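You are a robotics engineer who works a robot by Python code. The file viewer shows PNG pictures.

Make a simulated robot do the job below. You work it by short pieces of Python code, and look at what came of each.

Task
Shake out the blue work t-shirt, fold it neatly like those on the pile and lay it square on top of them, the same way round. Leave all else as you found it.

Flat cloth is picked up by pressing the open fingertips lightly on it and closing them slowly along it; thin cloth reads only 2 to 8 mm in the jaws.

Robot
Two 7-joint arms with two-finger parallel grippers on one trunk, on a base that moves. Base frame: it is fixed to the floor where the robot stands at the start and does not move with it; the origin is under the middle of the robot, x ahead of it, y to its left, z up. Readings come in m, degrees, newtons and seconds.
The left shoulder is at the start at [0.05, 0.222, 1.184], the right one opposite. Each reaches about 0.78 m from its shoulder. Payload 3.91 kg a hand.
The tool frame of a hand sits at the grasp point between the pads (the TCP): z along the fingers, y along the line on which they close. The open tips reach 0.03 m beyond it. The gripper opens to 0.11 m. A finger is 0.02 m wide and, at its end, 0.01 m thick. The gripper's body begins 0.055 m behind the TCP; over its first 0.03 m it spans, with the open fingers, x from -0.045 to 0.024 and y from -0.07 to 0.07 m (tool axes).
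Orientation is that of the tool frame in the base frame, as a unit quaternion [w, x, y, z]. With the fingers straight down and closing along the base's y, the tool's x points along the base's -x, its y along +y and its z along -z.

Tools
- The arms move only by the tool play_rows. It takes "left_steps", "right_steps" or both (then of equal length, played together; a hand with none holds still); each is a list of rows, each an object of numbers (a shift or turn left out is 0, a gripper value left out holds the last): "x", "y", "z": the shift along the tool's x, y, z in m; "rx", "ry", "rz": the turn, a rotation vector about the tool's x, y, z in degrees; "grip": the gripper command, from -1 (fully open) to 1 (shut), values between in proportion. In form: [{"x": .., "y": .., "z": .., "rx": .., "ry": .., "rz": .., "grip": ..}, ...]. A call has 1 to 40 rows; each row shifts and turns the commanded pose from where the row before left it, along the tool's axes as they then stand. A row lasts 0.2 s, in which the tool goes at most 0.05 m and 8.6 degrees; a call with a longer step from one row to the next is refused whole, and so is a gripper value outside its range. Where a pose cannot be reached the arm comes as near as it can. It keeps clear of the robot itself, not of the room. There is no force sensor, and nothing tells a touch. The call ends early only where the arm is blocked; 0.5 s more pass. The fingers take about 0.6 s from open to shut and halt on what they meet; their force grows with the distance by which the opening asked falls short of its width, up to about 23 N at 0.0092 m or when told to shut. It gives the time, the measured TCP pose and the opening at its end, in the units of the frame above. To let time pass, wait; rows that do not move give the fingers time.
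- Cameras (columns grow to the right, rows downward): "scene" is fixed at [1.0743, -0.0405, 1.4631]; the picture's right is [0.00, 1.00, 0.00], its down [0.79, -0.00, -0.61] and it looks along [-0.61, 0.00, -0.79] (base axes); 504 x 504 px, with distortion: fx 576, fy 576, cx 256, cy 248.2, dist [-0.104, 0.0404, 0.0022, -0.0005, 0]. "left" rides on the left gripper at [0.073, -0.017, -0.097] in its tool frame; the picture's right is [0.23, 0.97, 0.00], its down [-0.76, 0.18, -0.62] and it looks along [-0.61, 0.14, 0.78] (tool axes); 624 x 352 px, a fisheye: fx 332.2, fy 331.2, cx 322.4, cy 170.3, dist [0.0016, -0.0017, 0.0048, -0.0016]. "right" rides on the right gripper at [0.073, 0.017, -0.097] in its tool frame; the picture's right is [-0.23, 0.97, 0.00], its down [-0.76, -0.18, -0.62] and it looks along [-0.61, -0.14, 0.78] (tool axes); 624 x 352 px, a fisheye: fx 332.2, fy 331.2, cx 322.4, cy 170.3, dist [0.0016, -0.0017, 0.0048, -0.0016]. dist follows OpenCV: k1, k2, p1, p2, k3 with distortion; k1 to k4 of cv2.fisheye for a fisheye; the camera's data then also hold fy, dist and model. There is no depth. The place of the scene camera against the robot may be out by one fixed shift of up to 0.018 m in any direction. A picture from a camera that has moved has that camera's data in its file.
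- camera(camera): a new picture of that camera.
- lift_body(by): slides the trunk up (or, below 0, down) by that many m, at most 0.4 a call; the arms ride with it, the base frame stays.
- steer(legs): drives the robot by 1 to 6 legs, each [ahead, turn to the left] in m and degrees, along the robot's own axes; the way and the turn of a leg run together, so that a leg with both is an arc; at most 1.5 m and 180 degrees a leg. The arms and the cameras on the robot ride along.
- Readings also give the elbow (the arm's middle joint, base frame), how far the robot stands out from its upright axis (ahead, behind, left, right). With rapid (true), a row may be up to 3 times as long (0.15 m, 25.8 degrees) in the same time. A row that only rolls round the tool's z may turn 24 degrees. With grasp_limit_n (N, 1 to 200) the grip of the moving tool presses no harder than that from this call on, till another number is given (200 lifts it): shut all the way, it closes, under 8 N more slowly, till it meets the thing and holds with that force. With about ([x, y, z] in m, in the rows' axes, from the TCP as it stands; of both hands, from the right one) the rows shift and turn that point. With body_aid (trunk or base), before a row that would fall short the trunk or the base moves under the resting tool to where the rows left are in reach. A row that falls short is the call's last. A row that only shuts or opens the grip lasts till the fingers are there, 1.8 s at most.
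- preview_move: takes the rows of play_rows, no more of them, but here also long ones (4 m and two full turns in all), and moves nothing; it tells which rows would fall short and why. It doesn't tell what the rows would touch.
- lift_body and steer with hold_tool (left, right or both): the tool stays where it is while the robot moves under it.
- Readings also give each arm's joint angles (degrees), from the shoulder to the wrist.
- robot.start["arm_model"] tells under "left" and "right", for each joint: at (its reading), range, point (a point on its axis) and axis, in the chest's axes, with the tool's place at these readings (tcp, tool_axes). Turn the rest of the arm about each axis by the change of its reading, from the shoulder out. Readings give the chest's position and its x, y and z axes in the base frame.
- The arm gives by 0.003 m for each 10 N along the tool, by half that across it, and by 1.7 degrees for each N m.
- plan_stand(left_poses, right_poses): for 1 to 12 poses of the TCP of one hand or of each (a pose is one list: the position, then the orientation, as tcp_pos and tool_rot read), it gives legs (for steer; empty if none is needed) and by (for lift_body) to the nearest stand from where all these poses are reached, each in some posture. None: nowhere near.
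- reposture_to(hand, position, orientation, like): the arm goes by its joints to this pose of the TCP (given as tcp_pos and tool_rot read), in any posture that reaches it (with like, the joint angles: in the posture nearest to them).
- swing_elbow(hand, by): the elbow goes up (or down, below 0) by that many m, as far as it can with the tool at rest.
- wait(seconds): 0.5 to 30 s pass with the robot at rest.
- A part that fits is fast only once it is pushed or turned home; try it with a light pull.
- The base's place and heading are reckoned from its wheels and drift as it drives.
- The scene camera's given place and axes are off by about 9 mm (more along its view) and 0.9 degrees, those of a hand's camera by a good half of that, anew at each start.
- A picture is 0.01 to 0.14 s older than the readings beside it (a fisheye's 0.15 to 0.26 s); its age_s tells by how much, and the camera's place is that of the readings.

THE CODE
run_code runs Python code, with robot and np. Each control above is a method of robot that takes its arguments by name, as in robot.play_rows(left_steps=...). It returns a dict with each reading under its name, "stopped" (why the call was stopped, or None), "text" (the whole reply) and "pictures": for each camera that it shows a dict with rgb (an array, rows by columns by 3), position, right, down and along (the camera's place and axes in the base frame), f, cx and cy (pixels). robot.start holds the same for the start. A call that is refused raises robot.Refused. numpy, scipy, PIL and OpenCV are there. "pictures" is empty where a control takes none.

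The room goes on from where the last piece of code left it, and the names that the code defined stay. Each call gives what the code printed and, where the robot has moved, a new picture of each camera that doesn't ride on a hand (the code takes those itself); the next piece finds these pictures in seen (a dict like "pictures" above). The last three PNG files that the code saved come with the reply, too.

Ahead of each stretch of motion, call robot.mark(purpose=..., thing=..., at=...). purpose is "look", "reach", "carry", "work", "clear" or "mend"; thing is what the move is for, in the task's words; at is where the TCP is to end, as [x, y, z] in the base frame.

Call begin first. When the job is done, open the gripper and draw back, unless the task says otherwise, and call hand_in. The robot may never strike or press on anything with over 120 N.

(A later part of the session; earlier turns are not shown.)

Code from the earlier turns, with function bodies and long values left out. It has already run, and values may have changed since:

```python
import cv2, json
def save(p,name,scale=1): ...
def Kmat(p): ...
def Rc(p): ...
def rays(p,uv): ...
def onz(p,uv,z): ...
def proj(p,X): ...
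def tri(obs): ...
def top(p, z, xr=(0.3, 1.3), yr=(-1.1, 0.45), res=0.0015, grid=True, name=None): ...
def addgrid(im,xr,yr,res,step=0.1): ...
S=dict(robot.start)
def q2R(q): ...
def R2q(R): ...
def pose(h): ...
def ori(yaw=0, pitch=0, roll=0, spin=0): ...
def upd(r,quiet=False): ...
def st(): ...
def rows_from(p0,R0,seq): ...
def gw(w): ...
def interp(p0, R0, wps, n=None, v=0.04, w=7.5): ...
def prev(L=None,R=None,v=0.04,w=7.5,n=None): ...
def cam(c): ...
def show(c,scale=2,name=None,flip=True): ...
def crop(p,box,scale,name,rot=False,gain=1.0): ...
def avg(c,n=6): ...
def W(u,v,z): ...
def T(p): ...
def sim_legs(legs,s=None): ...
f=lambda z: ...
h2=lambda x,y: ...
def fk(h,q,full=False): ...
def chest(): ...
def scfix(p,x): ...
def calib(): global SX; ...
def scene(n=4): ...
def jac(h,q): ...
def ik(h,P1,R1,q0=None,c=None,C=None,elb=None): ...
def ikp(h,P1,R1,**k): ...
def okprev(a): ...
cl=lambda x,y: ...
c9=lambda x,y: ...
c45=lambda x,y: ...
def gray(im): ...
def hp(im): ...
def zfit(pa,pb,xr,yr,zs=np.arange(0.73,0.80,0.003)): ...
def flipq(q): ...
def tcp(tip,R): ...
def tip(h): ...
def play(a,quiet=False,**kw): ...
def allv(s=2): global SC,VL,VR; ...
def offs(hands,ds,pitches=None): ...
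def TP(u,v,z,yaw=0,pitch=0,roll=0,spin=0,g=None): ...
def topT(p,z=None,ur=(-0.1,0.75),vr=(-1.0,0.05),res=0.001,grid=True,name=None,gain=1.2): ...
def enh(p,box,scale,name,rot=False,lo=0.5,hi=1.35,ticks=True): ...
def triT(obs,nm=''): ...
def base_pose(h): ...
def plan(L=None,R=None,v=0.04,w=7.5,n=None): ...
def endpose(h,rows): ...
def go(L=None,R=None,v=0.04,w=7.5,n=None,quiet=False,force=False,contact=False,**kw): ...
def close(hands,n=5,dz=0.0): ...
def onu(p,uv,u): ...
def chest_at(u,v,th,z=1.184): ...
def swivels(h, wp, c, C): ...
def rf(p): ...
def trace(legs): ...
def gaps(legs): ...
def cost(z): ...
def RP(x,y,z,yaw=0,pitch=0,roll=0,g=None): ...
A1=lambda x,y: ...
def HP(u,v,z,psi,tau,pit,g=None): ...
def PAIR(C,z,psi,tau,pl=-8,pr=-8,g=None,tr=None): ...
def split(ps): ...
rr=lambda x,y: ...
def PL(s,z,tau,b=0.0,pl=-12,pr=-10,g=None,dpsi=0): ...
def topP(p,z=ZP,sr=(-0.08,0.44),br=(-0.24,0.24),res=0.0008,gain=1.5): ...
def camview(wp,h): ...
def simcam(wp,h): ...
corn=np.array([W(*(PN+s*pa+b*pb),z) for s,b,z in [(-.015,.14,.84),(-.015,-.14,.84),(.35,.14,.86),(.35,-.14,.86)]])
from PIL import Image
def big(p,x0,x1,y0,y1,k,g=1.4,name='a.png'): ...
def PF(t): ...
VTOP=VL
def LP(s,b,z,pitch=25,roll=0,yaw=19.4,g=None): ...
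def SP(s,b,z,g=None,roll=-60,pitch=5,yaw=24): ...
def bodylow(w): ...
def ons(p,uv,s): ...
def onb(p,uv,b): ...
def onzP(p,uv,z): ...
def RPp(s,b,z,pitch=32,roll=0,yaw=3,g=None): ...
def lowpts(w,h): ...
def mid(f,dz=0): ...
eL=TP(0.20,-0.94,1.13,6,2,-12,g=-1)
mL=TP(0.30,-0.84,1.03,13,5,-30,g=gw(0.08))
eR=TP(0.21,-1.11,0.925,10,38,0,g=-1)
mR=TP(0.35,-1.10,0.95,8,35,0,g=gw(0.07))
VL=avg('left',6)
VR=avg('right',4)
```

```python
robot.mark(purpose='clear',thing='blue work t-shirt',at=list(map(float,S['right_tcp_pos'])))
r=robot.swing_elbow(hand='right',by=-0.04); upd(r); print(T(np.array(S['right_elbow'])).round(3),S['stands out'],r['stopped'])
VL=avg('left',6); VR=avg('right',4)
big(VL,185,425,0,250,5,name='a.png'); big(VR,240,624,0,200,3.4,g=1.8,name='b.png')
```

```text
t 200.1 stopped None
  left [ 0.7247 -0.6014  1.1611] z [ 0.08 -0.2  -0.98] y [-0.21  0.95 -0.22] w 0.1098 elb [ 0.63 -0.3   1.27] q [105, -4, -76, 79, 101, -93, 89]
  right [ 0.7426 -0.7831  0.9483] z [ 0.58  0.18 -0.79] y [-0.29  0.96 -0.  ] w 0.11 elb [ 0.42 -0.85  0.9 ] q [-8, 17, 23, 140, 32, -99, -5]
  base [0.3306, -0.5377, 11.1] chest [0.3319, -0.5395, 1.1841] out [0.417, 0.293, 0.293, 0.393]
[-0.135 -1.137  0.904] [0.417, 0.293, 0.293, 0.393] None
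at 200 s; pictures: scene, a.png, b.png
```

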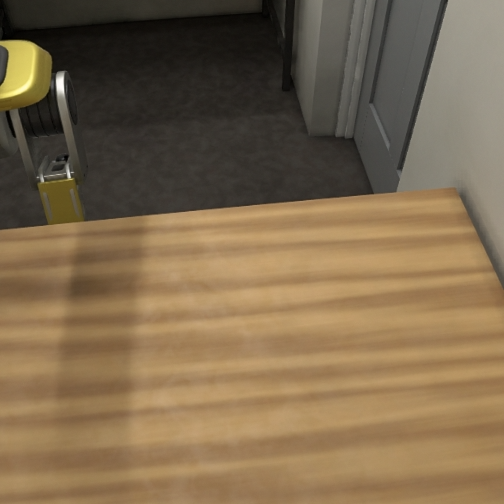

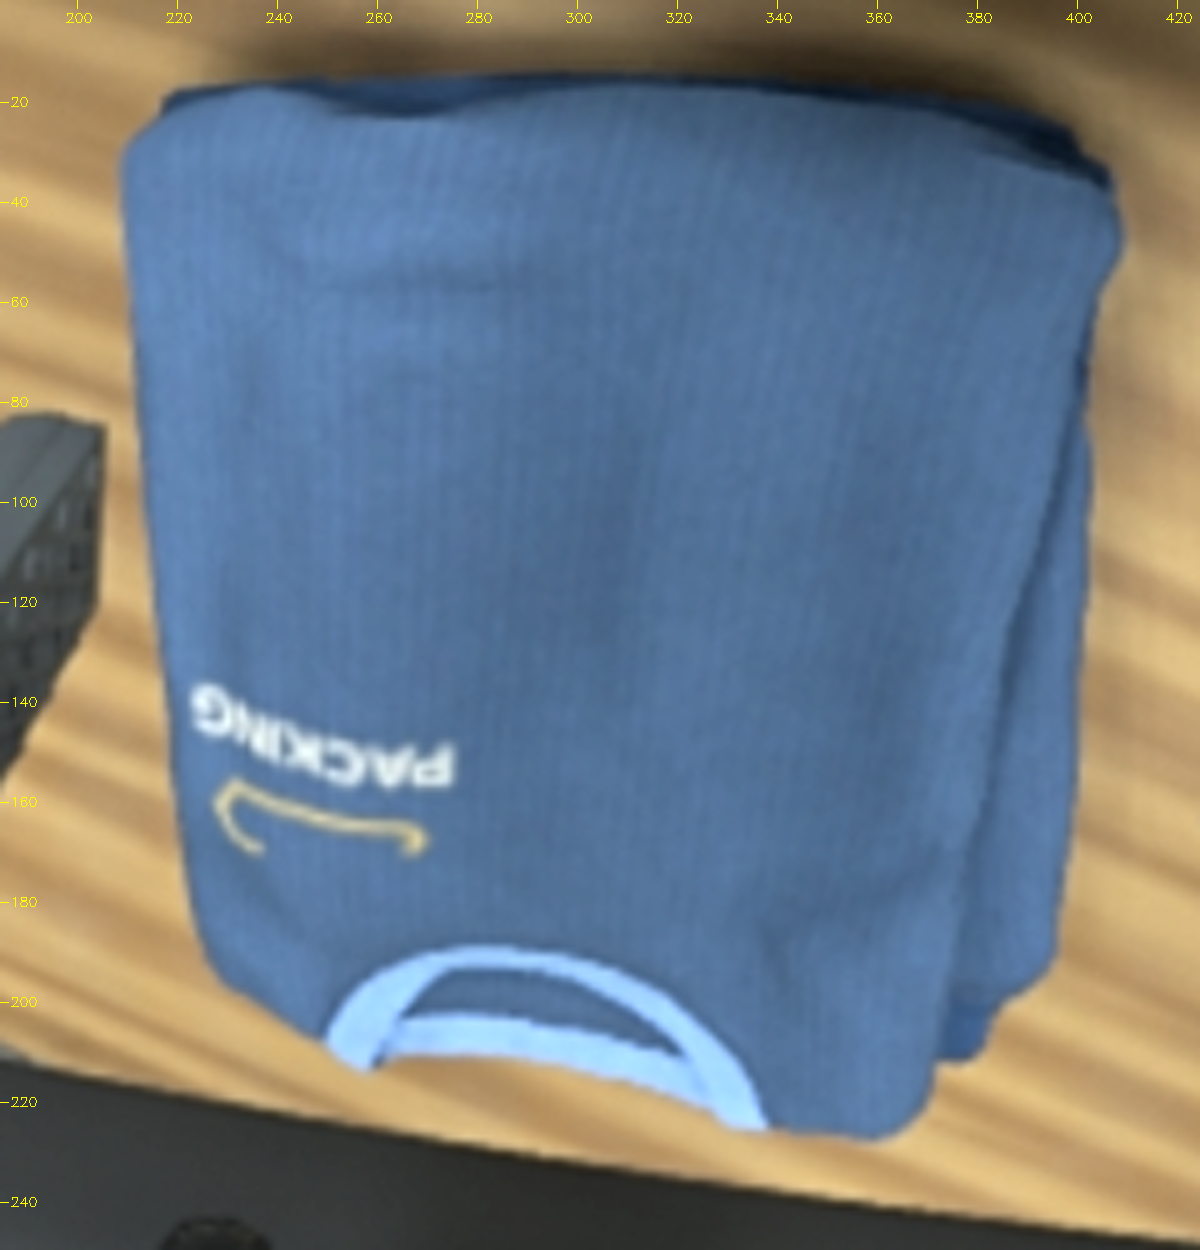

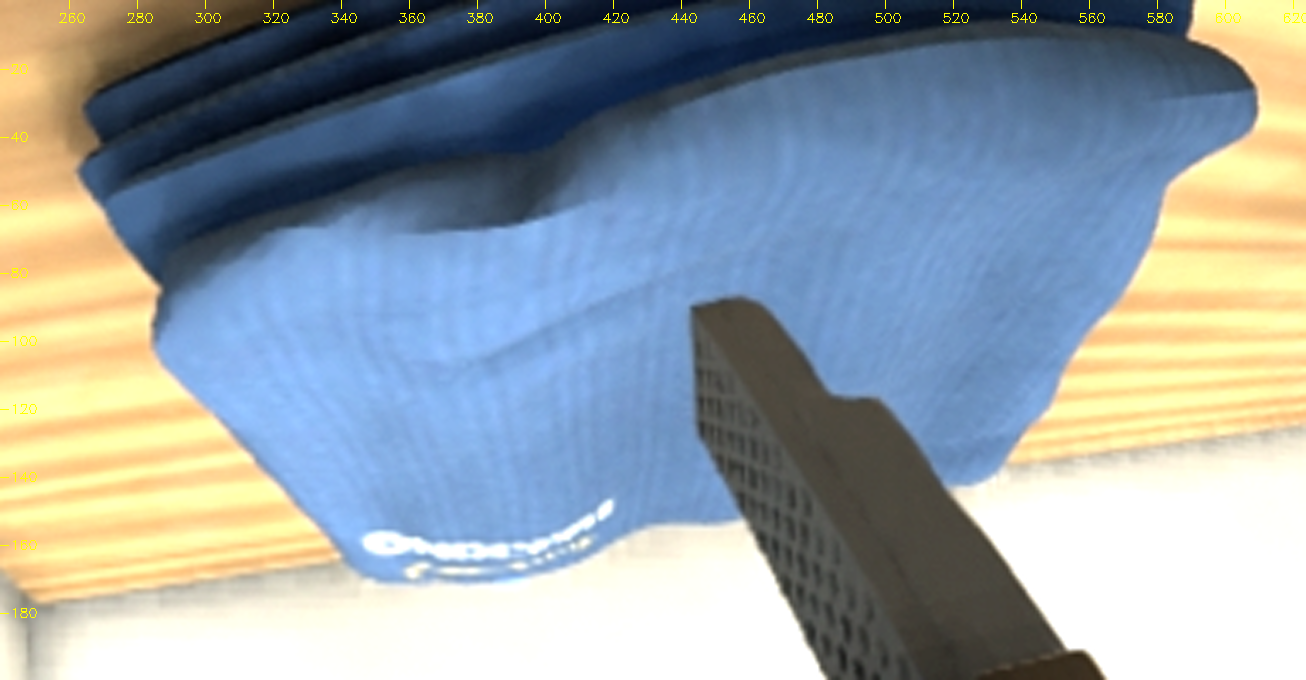

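```python
for nm,l,r in [('G end',(223,141),(347,159)),('P start',(275,150),(419,148)),('nearL',(408,42),(609,31)),('dent',(262,23),(375,68))]:
    X,e=tri([(VL,l),(VR,r)]); print(nm,PF(T(X)).round(3),np.round(e,1).tolist())
pts={'nearR':((209,31),.855),'n1':((237,17),.858),'n3':((312,17),.852),'n4':((365,21),.85),'nearL':((409,46),.848),'L1':((403,100),.843),'L2':((400,150),.843),'L3':((395,193),.84),'shL':((364,226),.85),'colL':((337,225),.846),'colR':((258,213),.852),'shR':((227,195),.852),'R1':((220,160),.858),'R2':((214,100),.858)}
O=np.array([onzP(VL,uv,z)[:2] for uv,z in pts.values()],np.float32)
print(dict(zip(pts,O.round(3).tolist()))); print(cv2.minAreaRect(O))
print('pile farL',onzP(VL,(380,211),.83),'before',onzP(VTOP,(382,215),.83))
print('pile near-right corners',onzP(VR,(271,58),.83),onzP(VR,(263,50),.815),onzP(VR,(265,31),.798))
print('tips',PF(T(tip('left'))).round(3),PF(T(tip('right'))).round(3))
```

```text
G end [ 0.161 -0.12   0.874] [[1.2, -0.2], [-1.2, 1.1]]
P start [ 0.164 -0.032  0.879] [[0.2, -0.1], [-0.3, 0.3]]
nearL [-0.008  0.14   0.87 ] [[-0.6, 0.4], [0.9, -0.7]]
dent [-0.021 -0.043  0.868] [[-2.6, 0.7], [3.8, -3.4]]
{'nearR': [-0.010999999940395355, -0.12600000202655792], 'n1': [-0.028999999165534973, -0.07800000160932541], 'n3': [-0.027000000700354576, 0.02199999988079071], 'n4': [-0.02500000037252903, 0.08699999749660492], 'nearL': [0.003000000026077032, 0.14300000667572021], 'L1': [0.08100000023841858, 0.14399999380111694], 'L2': [0.16200000047683716, 0.14900000393390656], 'L3': [0.25, 0.15199999511241913], 'shL': [0.328000009059906, 0.10700000077486038], 'colL': [0.3400000035762787, 0.057999998331069946], 'colR': [0.335999995470047, -0.0949999988079071], 'shR': [0.3019999861717224, -0.1550000011920929], 'R1': [0.21400000154972076, -0.1469999998807907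], 'R2': [0.09799999743700027, -0.13500000536441803]}
((0.15549743175506592, 0.0016503781080245972), (0.30553609132766724, 0.36593377590179443), 88.50241088867188)
pile farL [0.305 0.132 0.83 ] before [0.307 0.131 0.83 ]
pile near-right corners [-0.016 -0.122  0.83 ] [-0.01  -0.131  0.815] [-0.013 -0.127  0.798]
tips [-0.036  0.097  1.132] [-0.083 -0.07   0.925]
at 200 s; pictures: none, as the robot has not moved
```

```python
print(S['trunk travel left (down, up)'])
up=min(0.10,S['trunk travel left (down, up)'][1]-0.01)
robot.mark(purpose='clear',thing='blue work t-shirt',at=(np.array(S['right_tcp_pos'])+[0,0,up]).tolist())
if up>0.03:
    r=robot.lift_body(by=up); upd(r)
VL=avg('left',4); VR=avg('right',3)
Image.fromarray(cv2.resize(np.clip(VL['rgb'].astype(float)*1.3,0,255).astype(np.uint8)[::-1,::-1],None,fx=2.2,fy=2.2,interpolation=cv2.INTER_CUBIC)).save('a.png')
Image.fromarray(topP(VL,z=0.858)).save('b.png')
```

```text
[-0.426, 0.057]
t 201.2 stopped None
  left [ 0.7238 -0.6015  1.2085] z [ 0.08 -0.2  -0.98] y [-0.21  0.95 -0.21] w 0.1098 elb [ 0.62 -0.3   1.32] q [106, -4, -76, 79, 101, -92, 89]
  right [ 0.7423 -0.7846  0.9952] z [ 0.58  0.18 -0.79] y [-0.29  0.96 -0.  ] w 0.11 elb [ 0.42 -0.84  0.95] q [-8, 17, 23, 140, 32, -99, -5]
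  base [0.3307, -0.5377, 11.1] chest [0.3314, -0.54, 1.2304] out [0.417, 0.293, 0.293, 0.393]
at 201 s; pictures: scene, a.png, b.png
```

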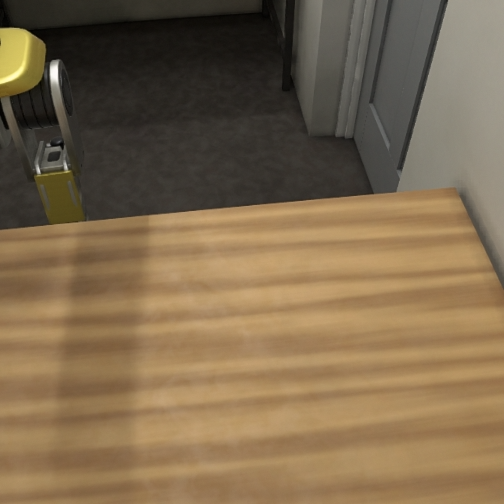

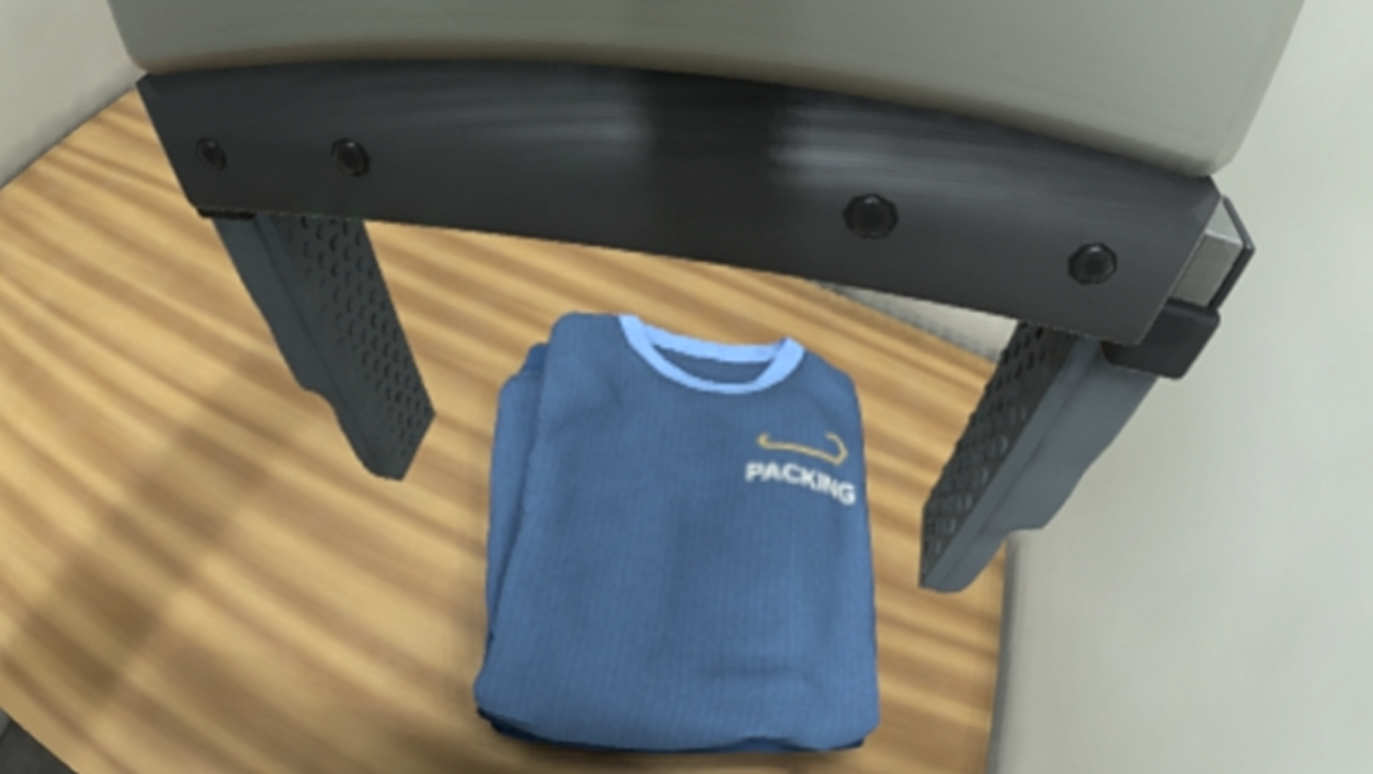

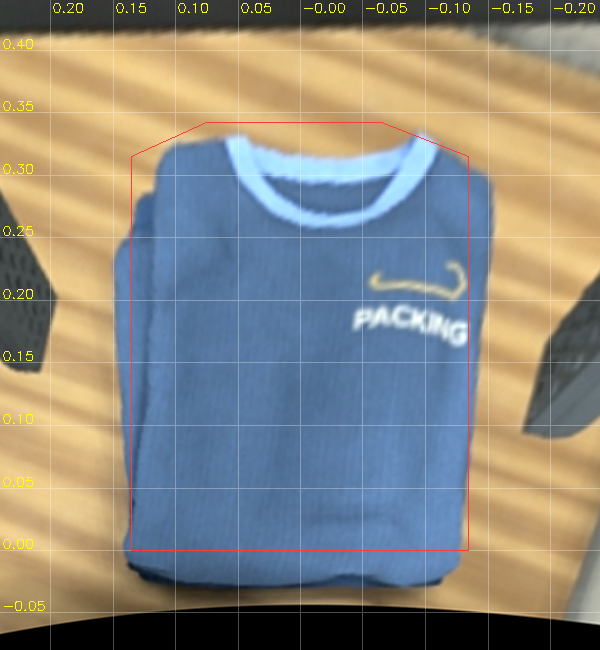

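Request:
hand_in()

```text
Handed in.
```

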